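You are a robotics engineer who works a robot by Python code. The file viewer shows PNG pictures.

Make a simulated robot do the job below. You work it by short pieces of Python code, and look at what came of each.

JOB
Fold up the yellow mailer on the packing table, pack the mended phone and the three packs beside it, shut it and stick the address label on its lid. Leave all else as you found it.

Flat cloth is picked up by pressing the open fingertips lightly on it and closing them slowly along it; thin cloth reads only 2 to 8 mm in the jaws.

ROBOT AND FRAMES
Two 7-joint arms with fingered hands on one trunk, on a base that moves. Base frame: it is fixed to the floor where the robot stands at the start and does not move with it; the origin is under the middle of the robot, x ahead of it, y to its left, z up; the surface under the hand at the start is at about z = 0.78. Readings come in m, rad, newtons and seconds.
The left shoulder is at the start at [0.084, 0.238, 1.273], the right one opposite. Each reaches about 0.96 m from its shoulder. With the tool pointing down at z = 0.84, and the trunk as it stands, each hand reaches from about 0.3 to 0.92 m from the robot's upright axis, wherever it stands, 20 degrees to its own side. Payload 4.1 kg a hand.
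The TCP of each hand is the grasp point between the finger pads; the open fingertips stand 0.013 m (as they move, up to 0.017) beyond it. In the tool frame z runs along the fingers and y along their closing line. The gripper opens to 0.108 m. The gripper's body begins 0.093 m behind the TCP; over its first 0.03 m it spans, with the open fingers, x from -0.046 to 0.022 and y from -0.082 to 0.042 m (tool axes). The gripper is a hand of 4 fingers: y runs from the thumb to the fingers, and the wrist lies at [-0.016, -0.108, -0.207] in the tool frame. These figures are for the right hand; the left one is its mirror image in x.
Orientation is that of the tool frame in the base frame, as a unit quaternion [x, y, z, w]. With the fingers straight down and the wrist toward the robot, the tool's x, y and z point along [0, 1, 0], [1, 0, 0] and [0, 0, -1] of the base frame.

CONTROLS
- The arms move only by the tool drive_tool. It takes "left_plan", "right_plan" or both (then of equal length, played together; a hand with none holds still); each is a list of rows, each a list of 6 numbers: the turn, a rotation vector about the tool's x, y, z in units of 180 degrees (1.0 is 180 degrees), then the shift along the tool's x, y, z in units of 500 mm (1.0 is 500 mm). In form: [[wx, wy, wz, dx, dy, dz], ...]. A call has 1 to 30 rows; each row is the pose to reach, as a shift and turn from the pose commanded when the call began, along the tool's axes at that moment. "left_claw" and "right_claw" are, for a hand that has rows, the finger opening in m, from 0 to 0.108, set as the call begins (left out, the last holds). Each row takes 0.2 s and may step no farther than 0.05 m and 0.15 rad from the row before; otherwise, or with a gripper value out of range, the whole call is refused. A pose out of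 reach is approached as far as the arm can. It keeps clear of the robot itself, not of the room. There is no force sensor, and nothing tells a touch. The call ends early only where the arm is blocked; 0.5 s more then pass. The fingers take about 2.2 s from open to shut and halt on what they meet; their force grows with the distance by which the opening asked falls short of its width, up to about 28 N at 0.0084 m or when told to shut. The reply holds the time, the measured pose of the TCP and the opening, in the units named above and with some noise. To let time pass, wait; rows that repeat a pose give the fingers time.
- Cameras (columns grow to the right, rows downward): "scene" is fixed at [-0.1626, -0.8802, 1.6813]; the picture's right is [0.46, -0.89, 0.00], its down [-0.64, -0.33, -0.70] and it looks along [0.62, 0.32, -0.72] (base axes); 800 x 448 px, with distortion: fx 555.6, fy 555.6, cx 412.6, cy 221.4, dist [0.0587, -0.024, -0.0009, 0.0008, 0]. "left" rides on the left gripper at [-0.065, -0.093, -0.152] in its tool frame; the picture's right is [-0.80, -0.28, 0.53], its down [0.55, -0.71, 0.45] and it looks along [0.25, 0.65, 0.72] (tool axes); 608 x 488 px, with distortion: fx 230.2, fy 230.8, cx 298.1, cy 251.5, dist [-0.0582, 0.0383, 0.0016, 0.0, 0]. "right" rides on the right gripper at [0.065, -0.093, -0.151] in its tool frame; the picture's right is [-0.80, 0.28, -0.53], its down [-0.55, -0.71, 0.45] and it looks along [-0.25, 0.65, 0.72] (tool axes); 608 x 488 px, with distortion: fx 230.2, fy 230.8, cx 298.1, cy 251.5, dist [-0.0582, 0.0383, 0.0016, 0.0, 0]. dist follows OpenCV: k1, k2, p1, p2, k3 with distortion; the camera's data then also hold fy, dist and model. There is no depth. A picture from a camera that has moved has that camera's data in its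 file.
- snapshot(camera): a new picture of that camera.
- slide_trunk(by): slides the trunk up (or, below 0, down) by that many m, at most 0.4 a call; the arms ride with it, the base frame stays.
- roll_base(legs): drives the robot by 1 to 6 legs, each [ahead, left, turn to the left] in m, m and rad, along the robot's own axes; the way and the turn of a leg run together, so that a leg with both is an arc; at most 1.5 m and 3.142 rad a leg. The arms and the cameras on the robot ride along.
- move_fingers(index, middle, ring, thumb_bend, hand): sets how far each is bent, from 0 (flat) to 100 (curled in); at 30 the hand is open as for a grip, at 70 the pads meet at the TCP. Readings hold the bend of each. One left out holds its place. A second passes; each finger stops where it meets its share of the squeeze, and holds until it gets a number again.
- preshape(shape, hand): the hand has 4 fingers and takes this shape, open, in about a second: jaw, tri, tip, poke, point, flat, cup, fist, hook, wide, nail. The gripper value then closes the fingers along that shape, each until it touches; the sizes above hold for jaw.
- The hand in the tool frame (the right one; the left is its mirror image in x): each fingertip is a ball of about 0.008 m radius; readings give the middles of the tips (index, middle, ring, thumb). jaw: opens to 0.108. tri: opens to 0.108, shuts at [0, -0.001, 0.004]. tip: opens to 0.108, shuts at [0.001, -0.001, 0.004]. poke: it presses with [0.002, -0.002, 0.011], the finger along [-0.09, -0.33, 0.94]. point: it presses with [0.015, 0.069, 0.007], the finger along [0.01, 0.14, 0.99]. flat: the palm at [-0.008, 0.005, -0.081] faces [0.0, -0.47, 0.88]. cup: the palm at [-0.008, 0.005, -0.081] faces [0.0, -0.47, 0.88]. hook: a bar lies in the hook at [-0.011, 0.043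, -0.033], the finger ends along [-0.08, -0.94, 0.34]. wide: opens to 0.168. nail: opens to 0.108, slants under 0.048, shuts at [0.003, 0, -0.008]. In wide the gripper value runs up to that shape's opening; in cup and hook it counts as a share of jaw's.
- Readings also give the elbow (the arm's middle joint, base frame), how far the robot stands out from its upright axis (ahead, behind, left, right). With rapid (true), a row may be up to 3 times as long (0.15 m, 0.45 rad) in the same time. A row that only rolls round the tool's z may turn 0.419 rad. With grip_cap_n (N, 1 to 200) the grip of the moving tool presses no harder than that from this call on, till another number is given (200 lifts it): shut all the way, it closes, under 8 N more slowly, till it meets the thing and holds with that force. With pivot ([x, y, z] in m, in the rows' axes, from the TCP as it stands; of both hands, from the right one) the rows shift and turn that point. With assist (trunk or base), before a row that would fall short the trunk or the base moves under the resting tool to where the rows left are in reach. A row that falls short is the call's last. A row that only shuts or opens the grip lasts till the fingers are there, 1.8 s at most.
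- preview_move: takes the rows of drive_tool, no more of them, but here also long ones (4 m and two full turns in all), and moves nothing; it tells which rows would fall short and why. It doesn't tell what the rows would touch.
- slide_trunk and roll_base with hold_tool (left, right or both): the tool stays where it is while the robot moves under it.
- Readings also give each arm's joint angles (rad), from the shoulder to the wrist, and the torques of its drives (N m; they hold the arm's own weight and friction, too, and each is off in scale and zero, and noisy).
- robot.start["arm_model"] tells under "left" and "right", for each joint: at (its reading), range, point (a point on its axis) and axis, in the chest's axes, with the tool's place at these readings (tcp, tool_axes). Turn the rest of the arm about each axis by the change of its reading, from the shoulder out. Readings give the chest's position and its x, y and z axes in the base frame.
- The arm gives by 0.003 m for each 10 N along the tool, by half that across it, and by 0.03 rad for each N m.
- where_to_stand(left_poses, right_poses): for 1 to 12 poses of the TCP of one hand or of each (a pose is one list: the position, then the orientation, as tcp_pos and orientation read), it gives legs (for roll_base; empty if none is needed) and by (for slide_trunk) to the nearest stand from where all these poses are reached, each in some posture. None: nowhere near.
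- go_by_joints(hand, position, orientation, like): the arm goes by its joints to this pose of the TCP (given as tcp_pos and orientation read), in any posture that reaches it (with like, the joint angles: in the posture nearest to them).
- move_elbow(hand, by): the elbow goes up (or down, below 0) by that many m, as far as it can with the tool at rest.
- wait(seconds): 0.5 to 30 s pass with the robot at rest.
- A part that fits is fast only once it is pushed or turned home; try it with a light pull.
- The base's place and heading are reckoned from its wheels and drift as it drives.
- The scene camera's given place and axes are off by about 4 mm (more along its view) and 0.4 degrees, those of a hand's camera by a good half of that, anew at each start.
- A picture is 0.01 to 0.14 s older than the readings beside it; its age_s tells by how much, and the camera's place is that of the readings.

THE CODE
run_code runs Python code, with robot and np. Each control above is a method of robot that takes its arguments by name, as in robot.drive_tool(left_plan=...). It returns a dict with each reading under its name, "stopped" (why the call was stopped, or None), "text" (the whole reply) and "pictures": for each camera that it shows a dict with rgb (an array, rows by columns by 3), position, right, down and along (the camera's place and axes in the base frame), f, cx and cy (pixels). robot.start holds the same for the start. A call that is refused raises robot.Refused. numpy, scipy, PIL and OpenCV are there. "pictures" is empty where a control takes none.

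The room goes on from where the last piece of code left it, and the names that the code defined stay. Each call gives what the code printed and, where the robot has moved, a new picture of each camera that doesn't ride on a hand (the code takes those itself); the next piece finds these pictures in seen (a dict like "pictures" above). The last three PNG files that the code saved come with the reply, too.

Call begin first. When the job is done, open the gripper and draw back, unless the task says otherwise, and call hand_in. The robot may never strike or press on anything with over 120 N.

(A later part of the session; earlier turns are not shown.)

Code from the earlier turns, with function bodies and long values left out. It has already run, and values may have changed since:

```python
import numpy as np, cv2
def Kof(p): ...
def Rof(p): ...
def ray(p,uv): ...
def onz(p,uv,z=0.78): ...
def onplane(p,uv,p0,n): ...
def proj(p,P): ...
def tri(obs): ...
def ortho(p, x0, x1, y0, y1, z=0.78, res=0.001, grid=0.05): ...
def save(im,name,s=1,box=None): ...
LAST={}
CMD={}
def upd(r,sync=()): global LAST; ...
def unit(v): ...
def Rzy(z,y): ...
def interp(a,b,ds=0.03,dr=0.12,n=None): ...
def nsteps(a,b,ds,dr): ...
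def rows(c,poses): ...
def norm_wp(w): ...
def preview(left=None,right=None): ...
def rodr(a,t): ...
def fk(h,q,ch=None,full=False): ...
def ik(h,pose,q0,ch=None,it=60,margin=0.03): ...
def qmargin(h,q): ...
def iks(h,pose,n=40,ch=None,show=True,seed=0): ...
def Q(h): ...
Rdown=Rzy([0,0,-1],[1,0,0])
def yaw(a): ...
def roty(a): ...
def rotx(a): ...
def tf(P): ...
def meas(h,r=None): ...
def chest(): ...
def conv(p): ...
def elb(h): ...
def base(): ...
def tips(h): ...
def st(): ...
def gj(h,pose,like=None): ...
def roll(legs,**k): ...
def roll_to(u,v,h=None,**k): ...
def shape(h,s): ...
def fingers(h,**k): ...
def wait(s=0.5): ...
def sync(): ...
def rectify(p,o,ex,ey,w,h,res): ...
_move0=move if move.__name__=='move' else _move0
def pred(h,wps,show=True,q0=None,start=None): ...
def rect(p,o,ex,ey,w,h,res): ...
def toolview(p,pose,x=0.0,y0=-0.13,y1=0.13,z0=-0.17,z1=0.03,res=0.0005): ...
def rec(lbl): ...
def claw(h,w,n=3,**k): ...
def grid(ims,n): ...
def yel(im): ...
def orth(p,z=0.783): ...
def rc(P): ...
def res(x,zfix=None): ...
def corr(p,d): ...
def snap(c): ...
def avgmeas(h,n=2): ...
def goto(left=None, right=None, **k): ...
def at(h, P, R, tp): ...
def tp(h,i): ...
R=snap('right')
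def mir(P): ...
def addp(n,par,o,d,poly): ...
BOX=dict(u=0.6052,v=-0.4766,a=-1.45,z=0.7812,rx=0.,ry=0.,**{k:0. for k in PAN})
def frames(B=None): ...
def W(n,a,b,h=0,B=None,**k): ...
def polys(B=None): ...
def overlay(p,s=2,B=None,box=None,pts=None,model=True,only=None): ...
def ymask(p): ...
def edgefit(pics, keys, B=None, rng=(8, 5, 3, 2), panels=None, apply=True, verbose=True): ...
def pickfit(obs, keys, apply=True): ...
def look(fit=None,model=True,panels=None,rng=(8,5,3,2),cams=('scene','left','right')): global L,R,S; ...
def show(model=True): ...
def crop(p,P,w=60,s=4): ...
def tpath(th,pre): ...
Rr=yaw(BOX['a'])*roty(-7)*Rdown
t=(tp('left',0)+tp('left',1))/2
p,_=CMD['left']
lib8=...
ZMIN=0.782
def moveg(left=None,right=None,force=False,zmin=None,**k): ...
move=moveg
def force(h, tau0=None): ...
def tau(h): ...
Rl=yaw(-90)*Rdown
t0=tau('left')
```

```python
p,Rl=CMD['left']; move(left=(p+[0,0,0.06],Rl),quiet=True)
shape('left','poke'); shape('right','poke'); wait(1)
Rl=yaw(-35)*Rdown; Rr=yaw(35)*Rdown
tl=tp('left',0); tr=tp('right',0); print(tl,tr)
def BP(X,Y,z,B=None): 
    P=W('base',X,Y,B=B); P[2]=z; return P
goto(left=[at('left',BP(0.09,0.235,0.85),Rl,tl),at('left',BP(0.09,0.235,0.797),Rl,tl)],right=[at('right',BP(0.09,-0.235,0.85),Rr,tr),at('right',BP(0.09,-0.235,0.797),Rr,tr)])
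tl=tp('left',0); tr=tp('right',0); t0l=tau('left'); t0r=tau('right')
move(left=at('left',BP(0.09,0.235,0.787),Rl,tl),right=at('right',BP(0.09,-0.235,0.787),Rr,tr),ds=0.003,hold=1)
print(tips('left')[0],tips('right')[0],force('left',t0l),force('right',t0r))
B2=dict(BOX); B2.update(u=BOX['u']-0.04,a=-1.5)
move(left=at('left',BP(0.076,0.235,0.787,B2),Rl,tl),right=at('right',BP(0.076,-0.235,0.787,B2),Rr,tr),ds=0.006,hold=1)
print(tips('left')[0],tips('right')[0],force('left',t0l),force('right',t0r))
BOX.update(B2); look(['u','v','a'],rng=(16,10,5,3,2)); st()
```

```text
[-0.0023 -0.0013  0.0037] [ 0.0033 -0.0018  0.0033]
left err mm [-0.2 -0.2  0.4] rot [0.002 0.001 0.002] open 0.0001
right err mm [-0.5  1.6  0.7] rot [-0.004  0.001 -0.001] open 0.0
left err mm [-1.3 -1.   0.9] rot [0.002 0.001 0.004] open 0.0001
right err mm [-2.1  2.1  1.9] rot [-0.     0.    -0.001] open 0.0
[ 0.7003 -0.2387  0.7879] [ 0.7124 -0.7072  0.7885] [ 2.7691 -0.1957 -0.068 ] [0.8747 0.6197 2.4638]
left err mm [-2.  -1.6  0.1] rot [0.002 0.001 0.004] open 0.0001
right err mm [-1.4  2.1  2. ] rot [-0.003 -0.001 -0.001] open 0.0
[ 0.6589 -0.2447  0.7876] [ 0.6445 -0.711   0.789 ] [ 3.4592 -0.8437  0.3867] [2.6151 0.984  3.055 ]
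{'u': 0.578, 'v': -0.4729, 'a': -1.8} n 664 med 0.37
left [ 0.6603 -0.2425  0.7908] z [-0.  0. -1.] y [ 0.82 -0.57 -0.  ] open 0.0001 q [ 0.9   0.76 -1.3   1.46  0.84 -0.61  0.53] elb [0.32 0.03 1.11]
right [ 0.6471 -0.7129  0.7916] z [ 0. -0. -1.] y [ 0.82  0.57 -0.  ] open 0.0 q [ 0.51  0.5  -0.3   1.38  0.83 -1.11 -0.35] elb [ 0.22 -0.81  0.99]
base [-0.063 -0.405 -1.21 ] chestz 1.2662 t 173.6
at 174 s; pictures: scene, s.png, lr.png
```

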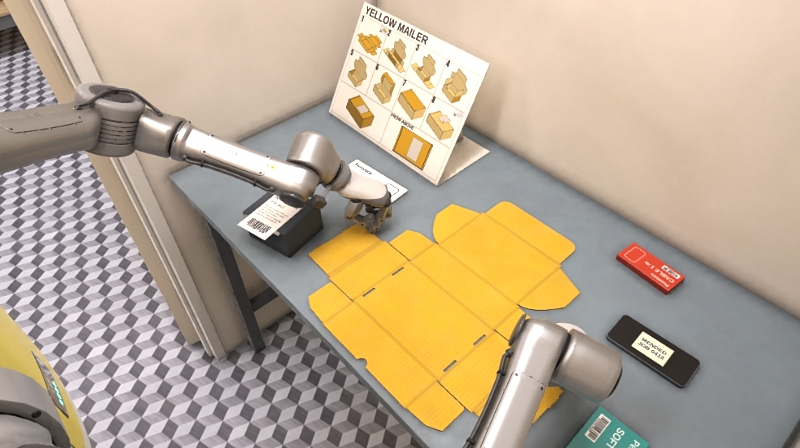

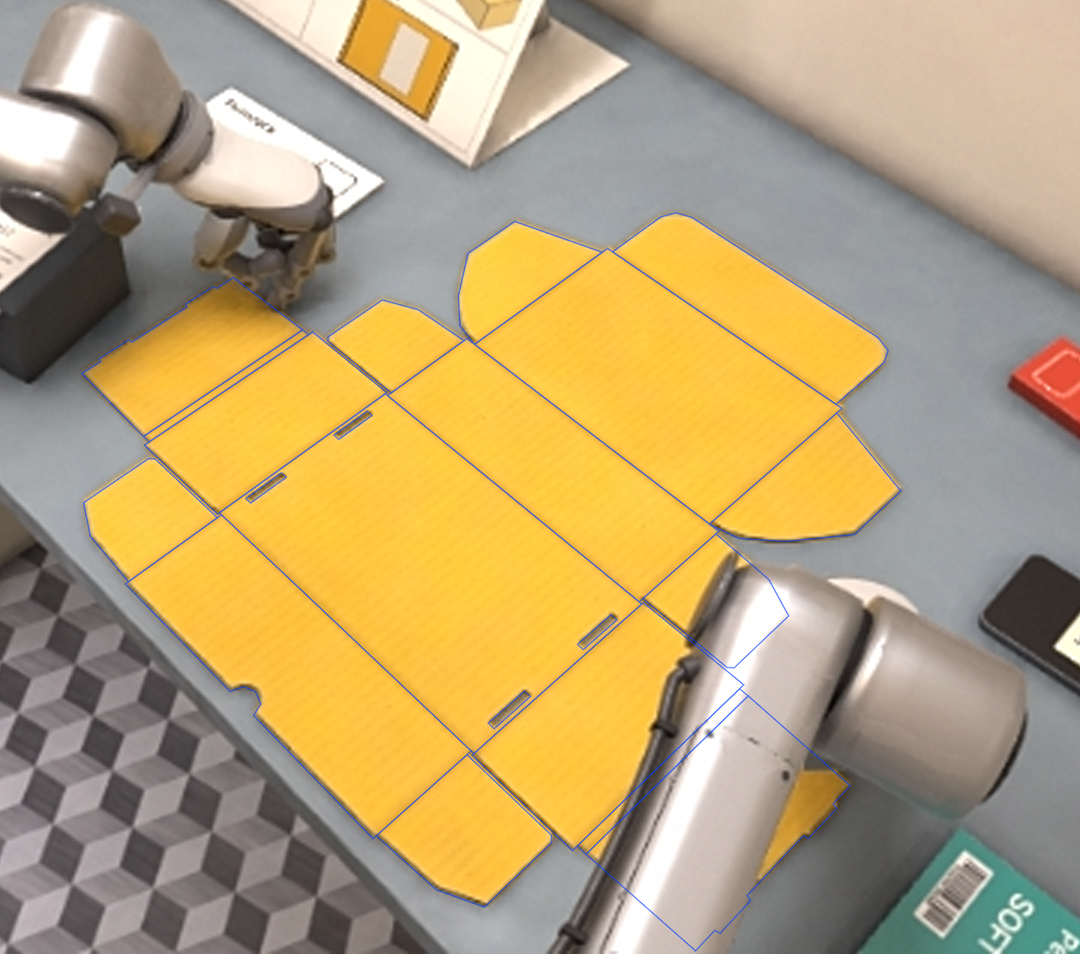

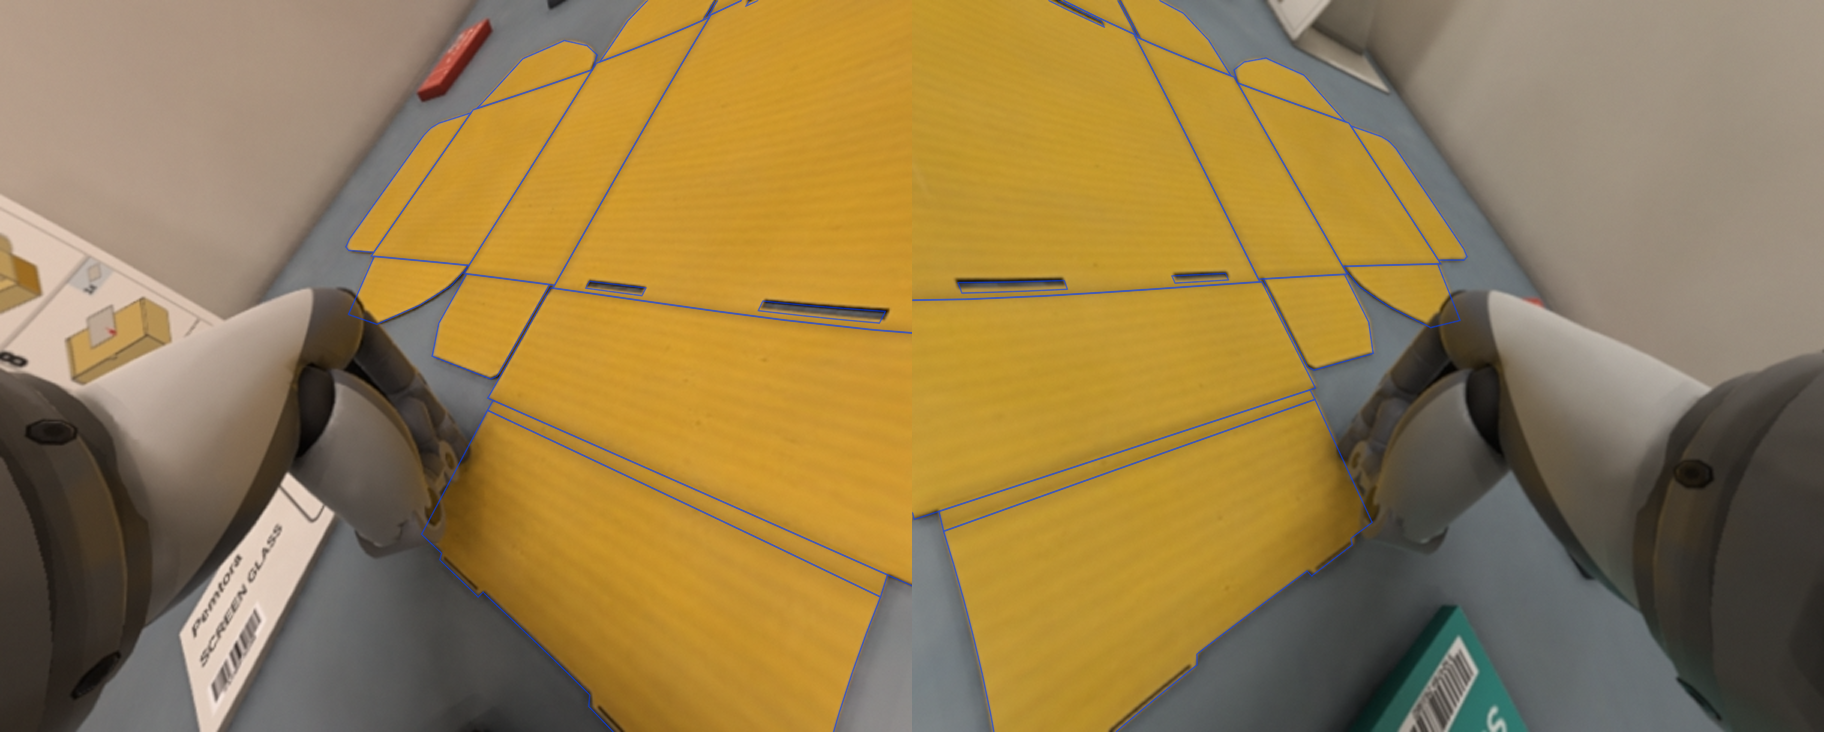

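```python
B2=dict(BOX); B2.update(u=0.468,a=-1.5,v=-0.476)
move(left=at('left',BP(0.076,0.233,0.7868,B2),Rl,tl),right=at('right',BP(0.076,-0.233,0.787,B2),Rr,tr),ds=0.01,hold=1)
print(tips('left')[0],tips('right')[0],force('left',t0l),force('right',t0r))
move(left=(CMD['left'][0]+[0.01,0,0.10],Rl),right=(CMD['right'][0]+[0.01,0,0.10],Rr))
BOX.update(B2); look(['u','v','a'],rng=(16,10,5,3,2)); st()
```

```text
left err mm [-0.6 -1.7  3. ] rot [-0.    -0.003  0.004] open 0.0001
right err mm [-3.3  0.6  2.3] rot [-0.003 -0.001 -0.001] open 0.0
[ 0.5483 -0.2474  0.7909] [ 0.534  -0.7117  0.7886] [ 9.2808 -3.4755 -1.1484] [1.7005 1.2041 3.3645]
left err mm [ 0.3 -1.1  1.3] rot [0.    0.003 0.004] open 0.0001
right err mm [-1.4  1.6  0.5] rot [-0.004  0.001 -0.001] open 0.0
{'u': 0.4774, 'v': -0.4709, 'a': -3.3} n 786 med 0.34
left [ 0.5627 -0.245   0.8918] z [-0.  0. -1.] y [ 0.82 -0.57 -0.  ] open 0.0001 q [ 0.83  1.   -1.19  2.    0.69 -0.88  0.76] elb [0.27 0.1  1.14]
right [ 0.5473 -0.7124  0.8901] z [-0. -0. -1.] y [ 0.82  0.57 -0.  ] open 0.0 q [ 0.32  0.62 -0.21  1.93  0.83 -1.38 -0.11] elb [ 0.15 -0.85  0.98]
base [-0.063 -0.405 -1.21 ] chestz 1.2671 t 177.7
at 178 s; pictures: scene, s.png, lr.png
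```

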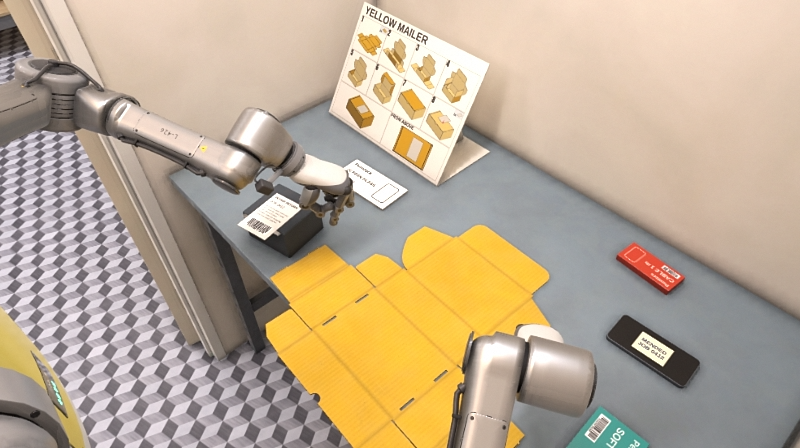

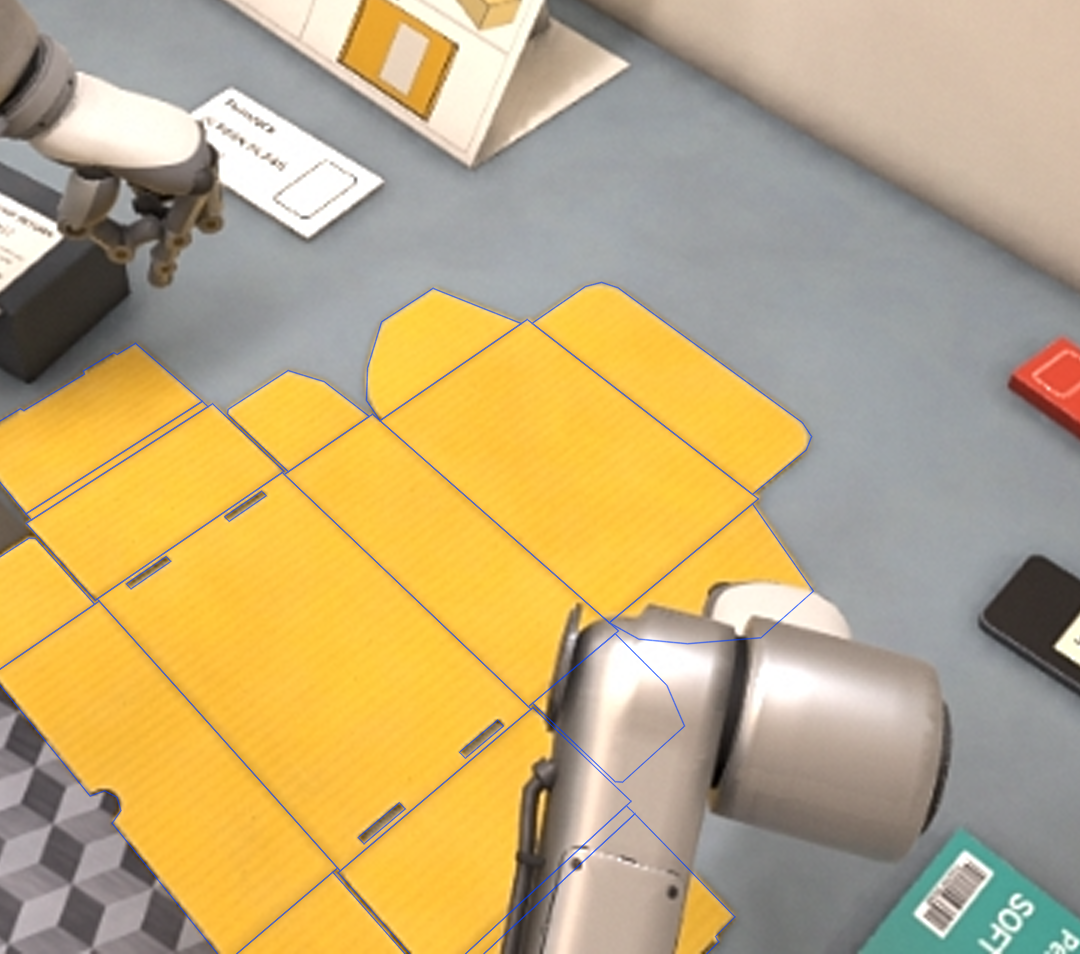

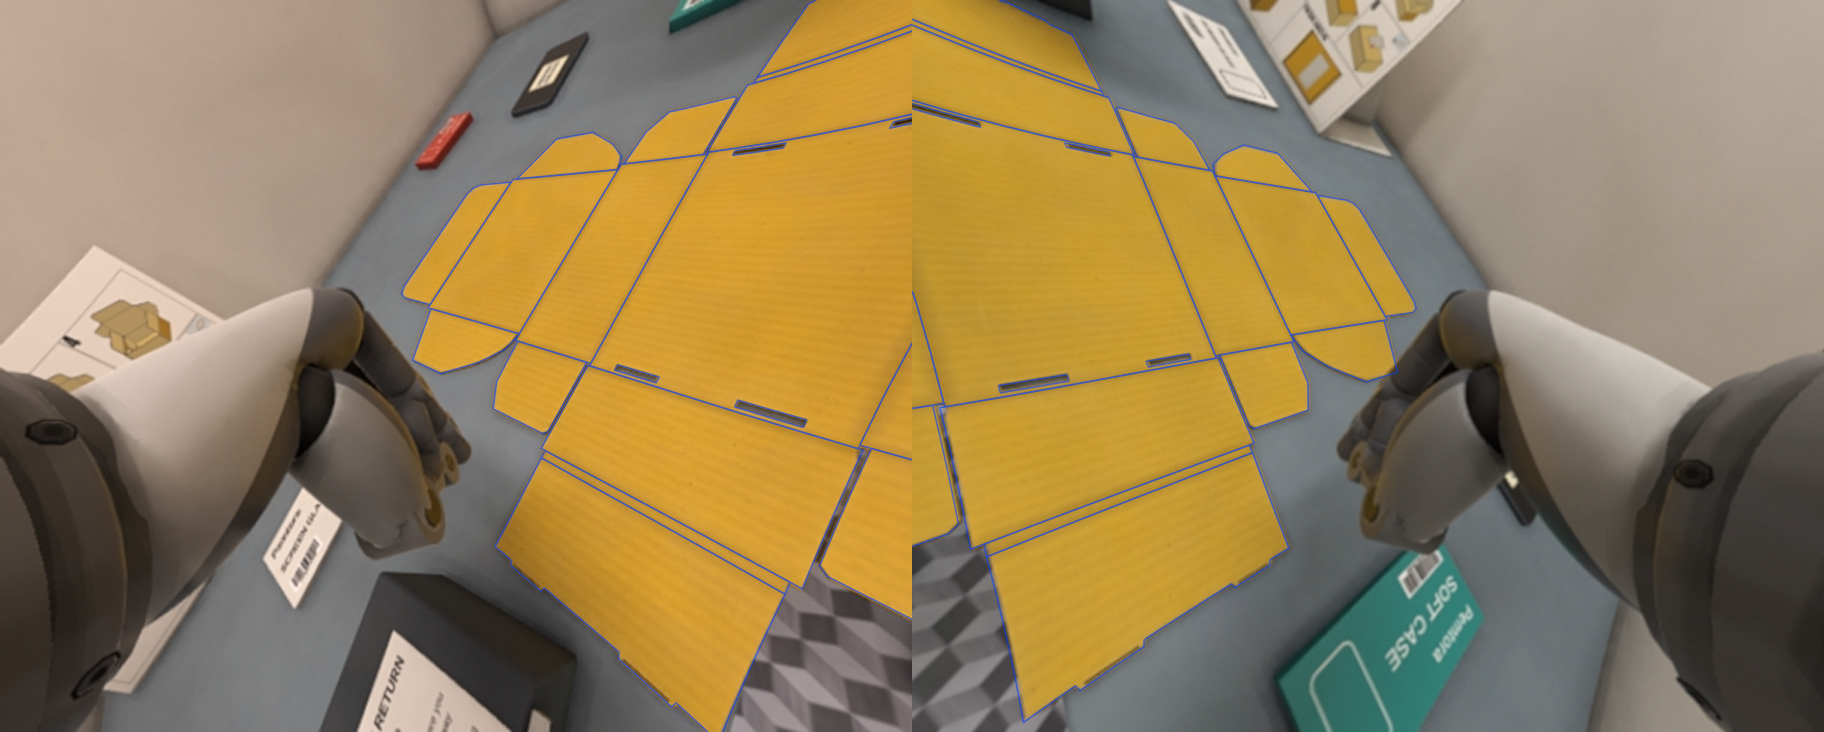

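```python
shape('left','jaw'); claw('left',0.04); shape('right','nail'); claw('right',0.04)
Rl=yaw(-80)*Rdown
def press(h,P,R_,depth=0.003,ztop=0.7825):
    # hover, then press the lowest fingertip on a surface
    T=R_.apply(np.array(LAST[h+'_fingertips'])); zc=ztop+0.0085-T[:,2].min()
    goto(**{h:([P[0],P[1],zc+0.008],R_)},quiet=True); t0=tau(h)
    T=R_.apply(np.array(LAST[h+'_fingertips'])); zc=ztop+0.0085-T[:,2].min()
    move(**{h:([P[0],P[1],zc-depth],R_)},ds=0.004,hold=1,quiet=True); print(h,'press force',np.round(force(h,t0),1),'tips z',tips(h)[:,2])
move(left=(BP(0.01,0.07,0.87),Rl),quiet=True); press('left',BP(0.01,0.07,0),Rl)
Rr=yaw(25)*Rdown; t=tp('right',3); Yp=-0.06
def fpt(th,r=0.066,off=-0.0095): return W('F',r,-Yp,off,F=th)
w=[at('right',fpt(0)+[-0.04,-0.03,0.09],Rr,t),at('right',fpt(0,0.095)+[0,0,0.02],Rr,t),at('right',fpt(0,0.095)+[0,0,-0.012],Rr,t)]
pred('right',w); print(w[-1][0]+Rr.apply(np.array(LAST['right_fingertips'])))
```

```text
left press force [0.8 0.6 6.3] tips z [0.7906 0.7906 0.7955 0.7915]
right pred q [-0.2   0.28 -0.72  2.15 -0.09 -1.19  0.27] ikerr 0.0000 marg 0.05 elbV -0.85 elbZmin 0.90
[[ 0.3541 -0.496   0.7584]
 [ 0.3302 -0.5179  0.8012]
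 [ 0.3338 -0.5354  0.8104]
 [ 0.3047 -0.521   0.7597]]
at 190 s; pictures: scene
```

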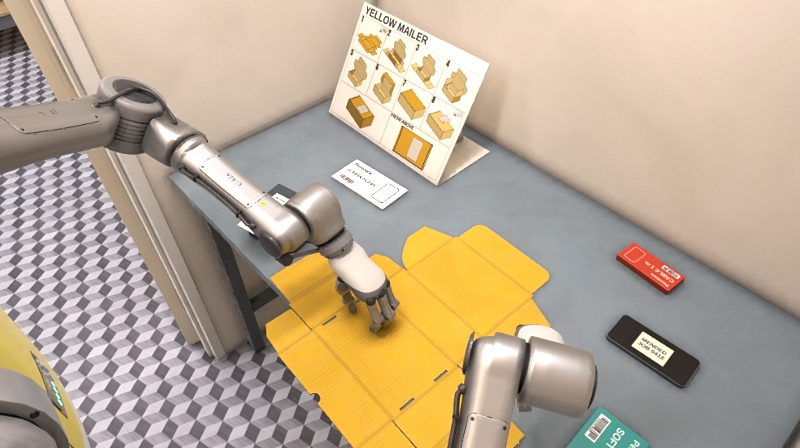

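```python
Rr=yaw(30)*roty(-15)*Rdown
move(right=([0.40,-0.60,0.88],Rr),quiet=True)
fingers('right',index=100,middle=100,ring=100); wait(1)
print(LAST['right_bend'],LAST['right_fingertips'])
L=snap('left'); save(toolview(L,meas('right'),z0=-0.15,z1=0.03,y0=-0.10,y1=0.13,res=0.0005),'tv'); save(L,'l',1.5); st()
```

```text
[94.0, 100.0, 100.0, 31.0] [[0.0049, -0.0142, -0.0519], [-0.0096, -0.0081, -0.062], [-0.0276, -0.0112, -0.0682], [-0.0009, -0.0284, -0.0093]]
left [ 0.4932 -0.4011  0.7954] z [-0.  0. -1.] y [ 0.17 -0.98 -0.  ] open 0.0401 q [ 1.    0.69 -1.49  1.79  1.08 -0.6   0.  ] elb [ 0.34 -0.    1.12]
right [ 0.3984 -0.5988  0.8801] z [ 0.22  0.13 -0.97] y [0.84 0.48 0.26] open 0.0309 q [-0.15  0.39 -0.34  2.41  0.36 -1.19  0.02] elb [-0.03 -0.78  0.91]
base [-0.063 -0.405 -1.21 ] chestz 1.2676 t 194.8
at 195 s; pictures: scene, tv.png, l.png
```

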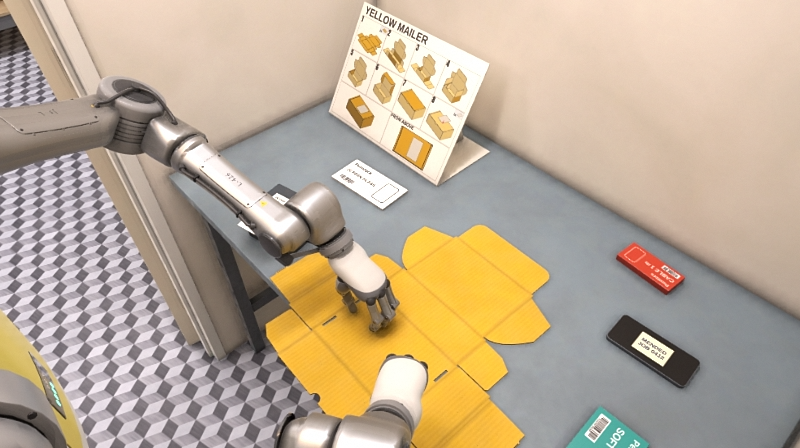

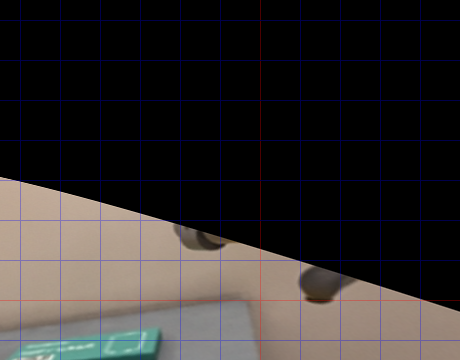

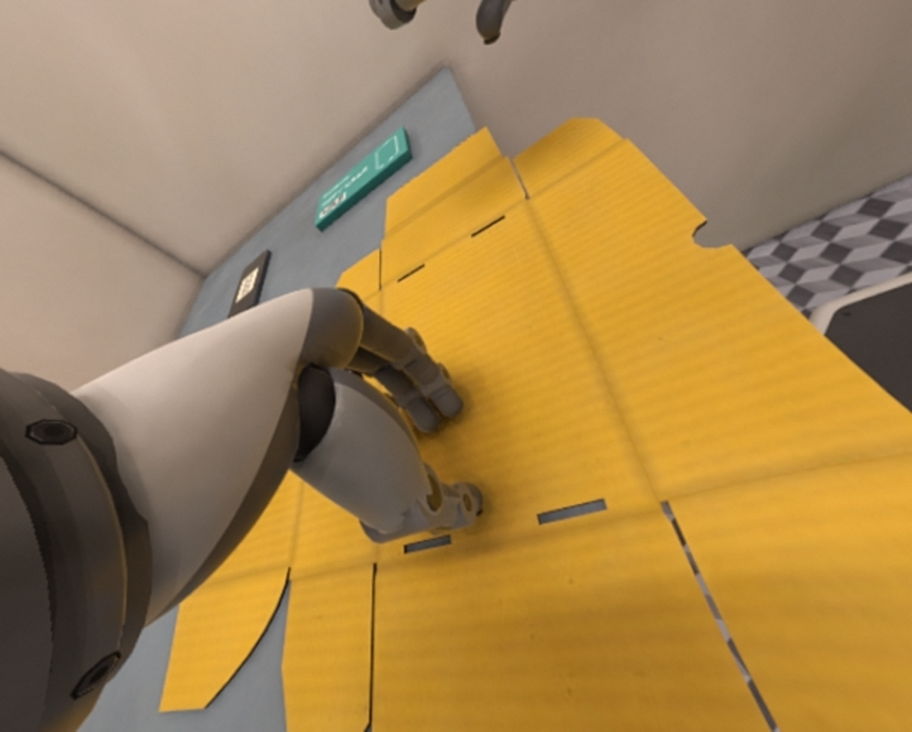

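```python
t=tp('right',3); Rr=yaw(25)*roty(-12)*Rdown
w=[at('right',fpt(0,0.10)+[0,0,0.04],Rr,t),at('right',fpt(0,0.10)+[0,0,-0.006],Rr,t)]
pred('right',w); r=preview(right=w)
goto(right=w); st()
move(right=at('right',fpt(0,0.067)+[0,0,-0.005],Rr,t),ds=0.01); t0=tau('right')
look()
```

```text
right pred q [-0.4   0.14 -0.59  2.18 -0.09 -0.92  0.01] ikerr 0.0000 marg 0.12 elbV -0.77 elbZmin 0.90
every row is in reach
right fingertips at the last pose, as now bent (base frame): [[0.122, -0.581, 0.811], [0.128, -0.595, 0.822], [0.127, -0.612, 0.827], [0.118, -0.587, 0.766]]
right err mm [-0.2  0.5  1.5] rot [-0.002  0.     0.   ] open 0.0438
left [ 0.4928 -0.401   0.7955] z [-0.  0. -1.] y [ 0.18 -0.98 -0.  ] open 0.0409 q [ 1.    0.69 -1.49  1.79  1.08 -0.6   0.  ] elb [ 0.34 -0.    1.13]
right [ 0.3261 -0.5068  0.764 ] z [ 0.19  0.09 -0.98] y [0.89 0.41 0.21] open 0.0438 q [-0.36  0.22 -0.66  2.17 -0.14 -0.9   0.15] elb [-0.12 -0.71  0.91]
base [-0.063 -0.405 -1.21 ] chestz 1.2669 t 198.6
right err mm [ 0.9  0.9 -1.6] rot [-0.002  0.     0.   ] open 0.0438
at 200 s; pictures: scene, s.png, lr.png
```

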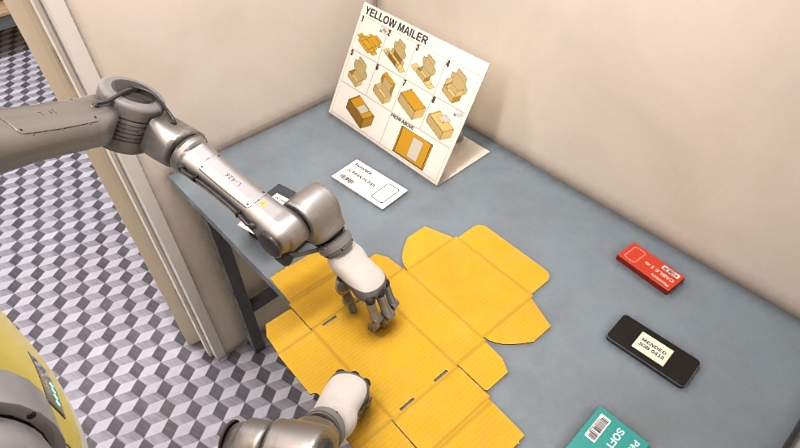

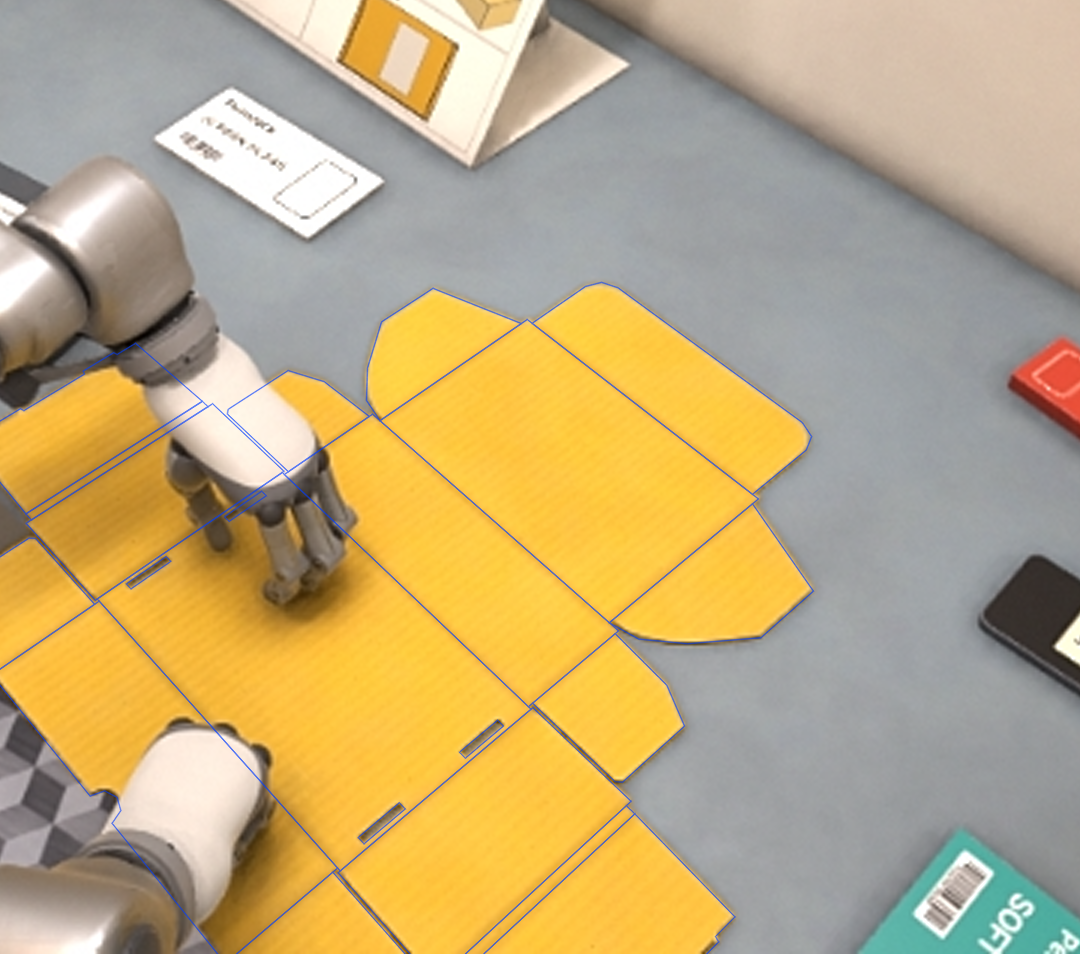

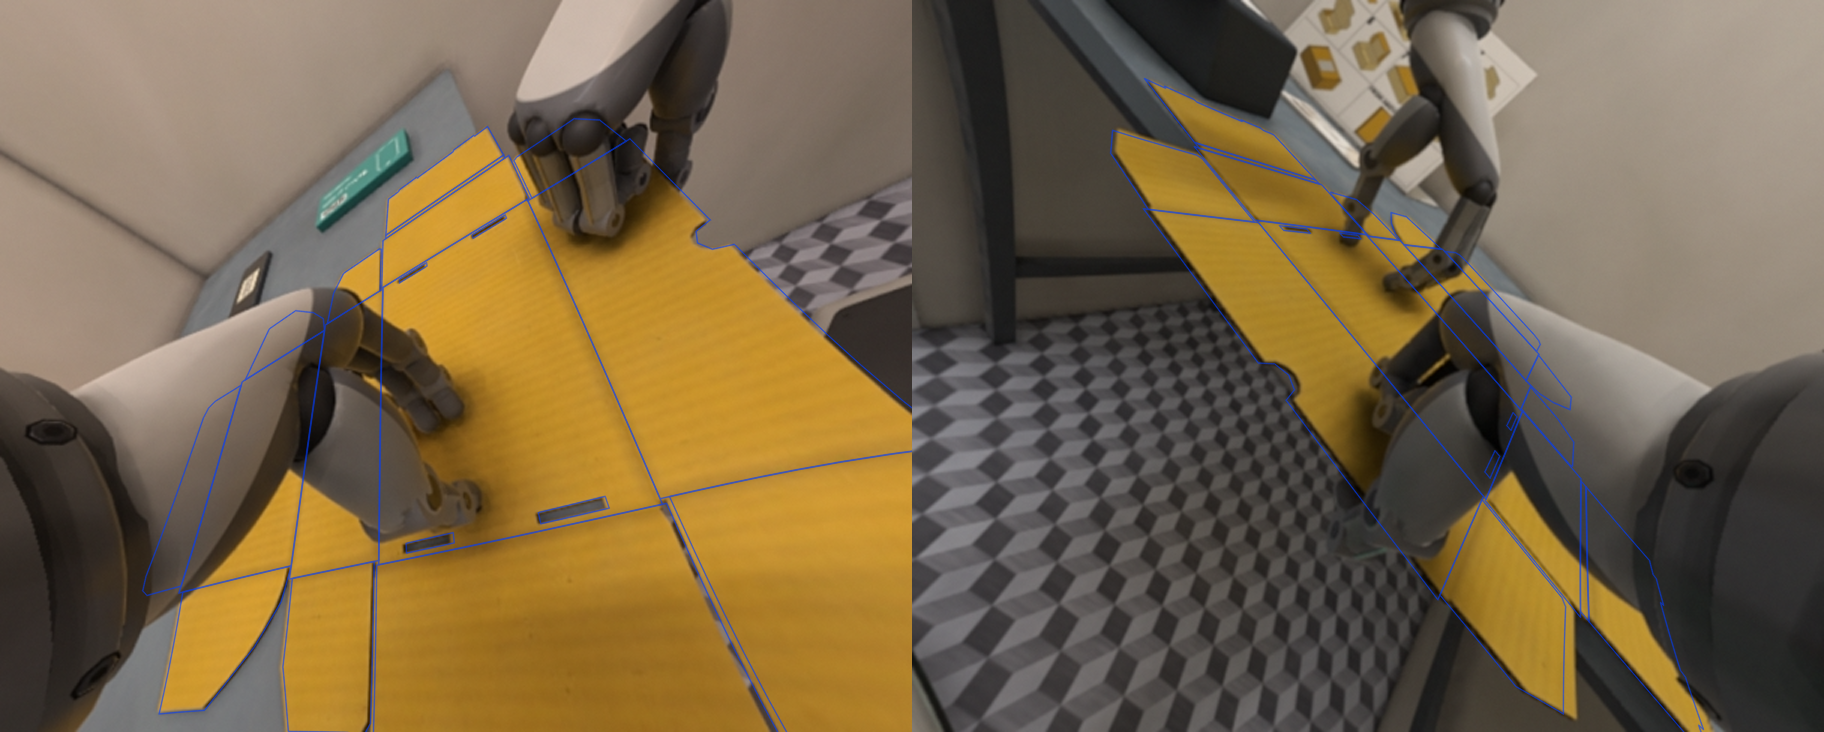

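```python
for th in (8,16,30,50):
    move(right=[at('right',fpt(a),Rr,t) for a in np.linspace(th-8,th,3)],ds=0.006,hold=1,quiet=True)
    print(th,np.round(force('right',t0),1),(tips('right')[3]-fpt(th))*1000)
BOX['F']=50
look(['u','v','a','F'])
save(np.hstack([overlay(L,1.5),overlay(R,1.5)]),'lr0')
move(right=[at('right',fpt(a),Rr,t) for a in np.linspace(50,0,8)],ds=0.008,hold=1,quiet=True)
Ls=[snap('left')]; wait(5); Ls.append(snap('left'))
BOX['F']=30
look(['F'],rng=(25,12,6,3,2),panels=['F','FL','FR'])
print(edgefit(Ls[:1],['F'],panels=['F','FL','FR'],apply=False)['F'])
```

```text
8 [-0.7 -0.4 -1.1] [ 3.2153  0.8132 -2.3521]
16 [-1.1 -0.7 -0.8] [ 2.2428  0.486  -0.236 ]
30 [-2.2 -1.2 -1.4] [ 2.6613 -1.4374 -4.5709]
50 [-2.2 -1.5 -3. ] [ 1.1008 -1.2808 -1.8355]
{'u': 0.4771, 'v': -0.4712, 'a': -2.7, 'F': 41.6} n 352 med 0.43
{'F': 18.9} n 89 med 0.62
{'F': 10.3} n 21 med 0.31
10.319611056774898
at 214 s; pictures: scene, lr0.png, s.png, lr.png
```

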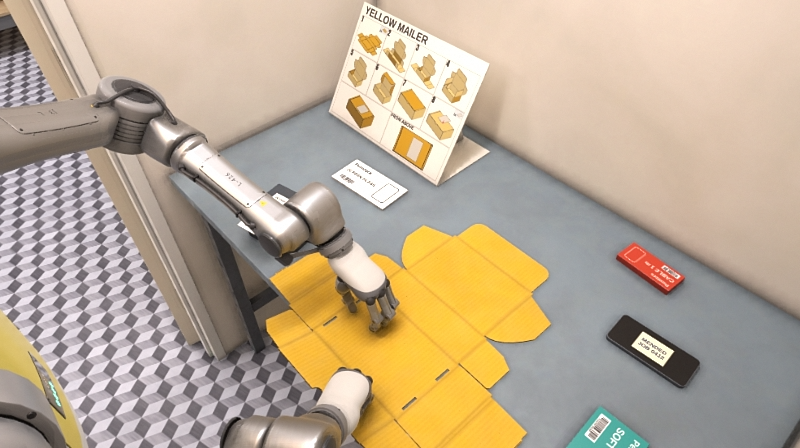

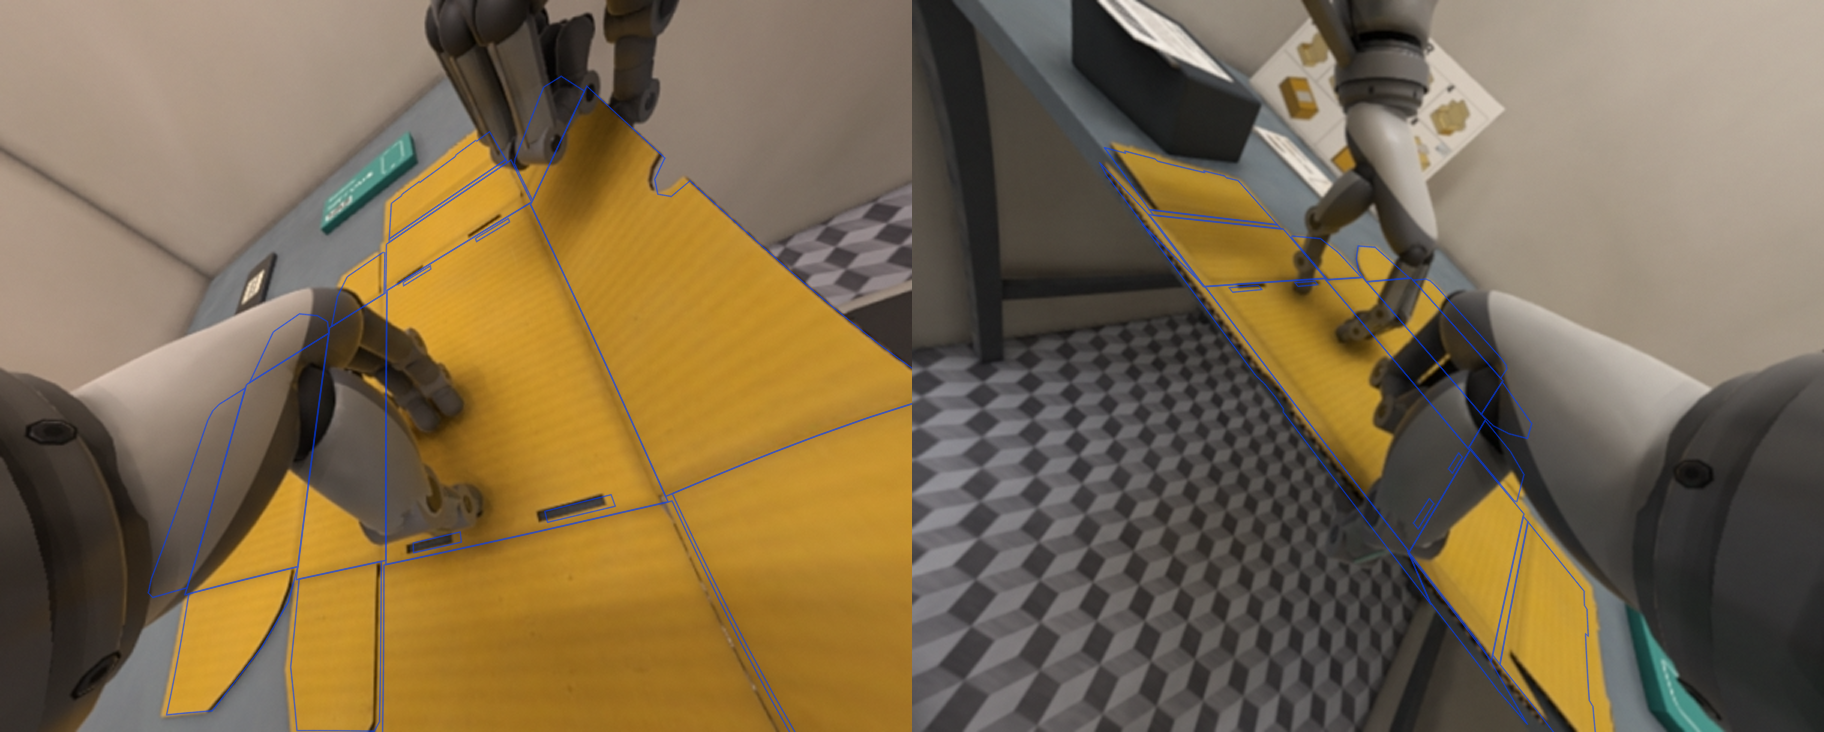

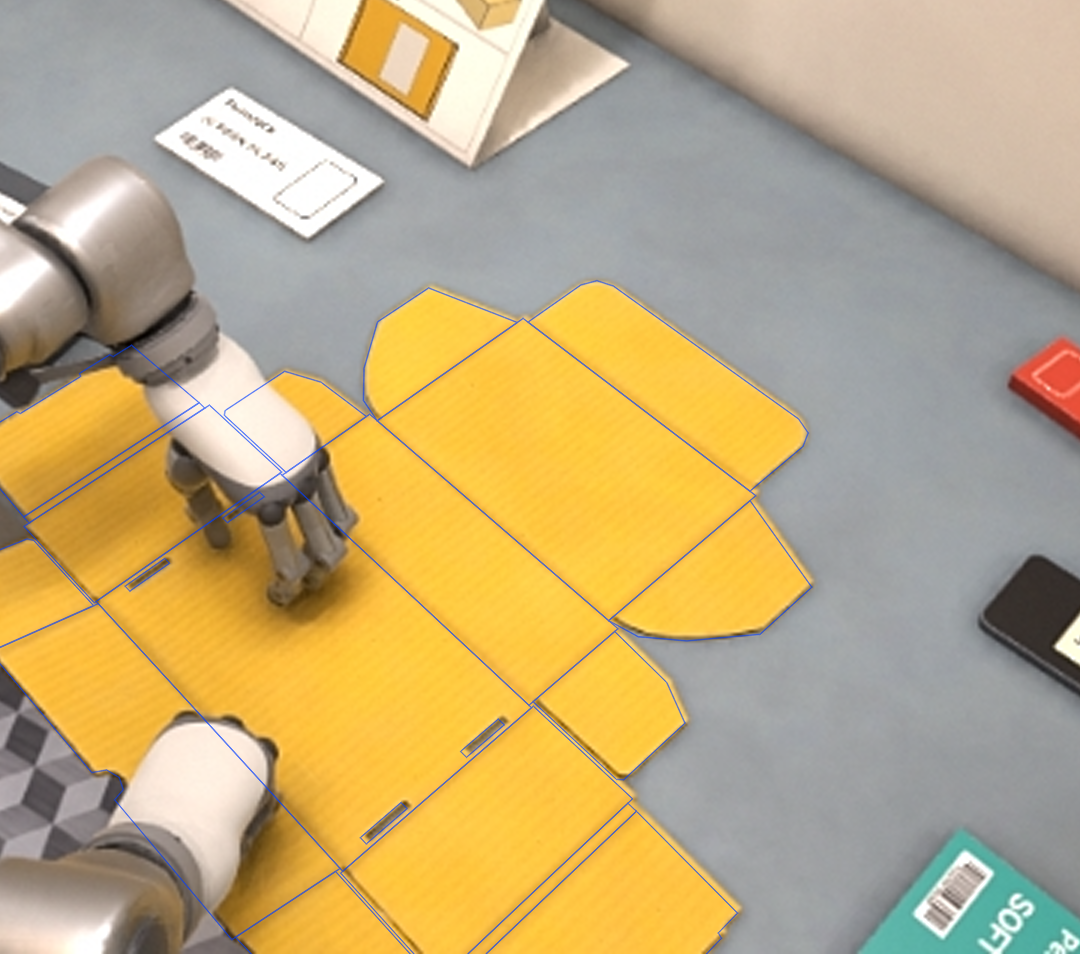

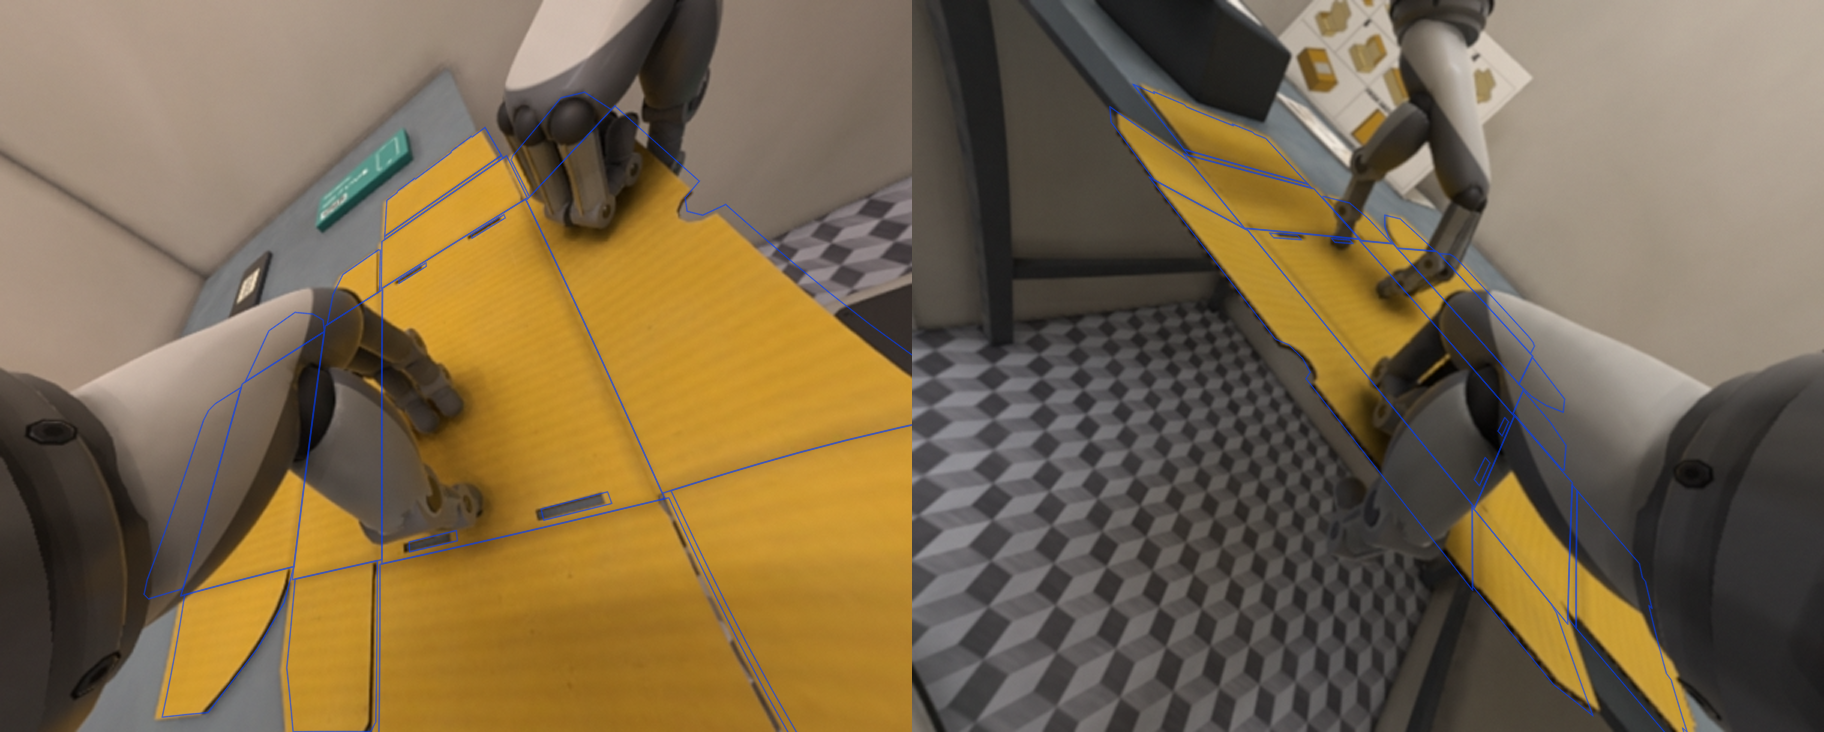

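```python
move(left=(CMD['left'][0]+[0,0,-0.002],CMD['left'][1]),hold=1)
BOX['F']=12
for a,b in ((0,45),(45,70),(70,95),(95,125)):
    move(right=[at('right',fpt(k,0.064),Rr,t) for k in np.linspace(a,b,6)],ds=0.008,hold=1,quiet=True)
    print(b,np.round(force('right',t0),1),(tips('right')[3]-fpt(b,0.064))*1000)
BOX['F']=118
look(['u','v','a','F'])
```

```text
left err mm [2.2 0.1 5.4] rot [ 0.002 -0.001  0.   ] open 0.0412
45 [-2.3 -0.5 -2.3] [ 1.6081 -1.5007 -3.1694]
70 [-5.5 -2.3 -0.5] [-0.4428 -1.6988 -4.3955]
95 [-5.1 -1.8  0.6] [ 0.8714 -2.4788 -1.1993]
125 [-7.9 -1.7  3.7] [ 2.8985 -1.6625 -0.9067]
{'u': 0.4811, 'v': -0.4704, 'a': -1.9, 'F': 112.7} n 93 med 0.41
at 222 s; pictures: scene, s.png, lr.png
```

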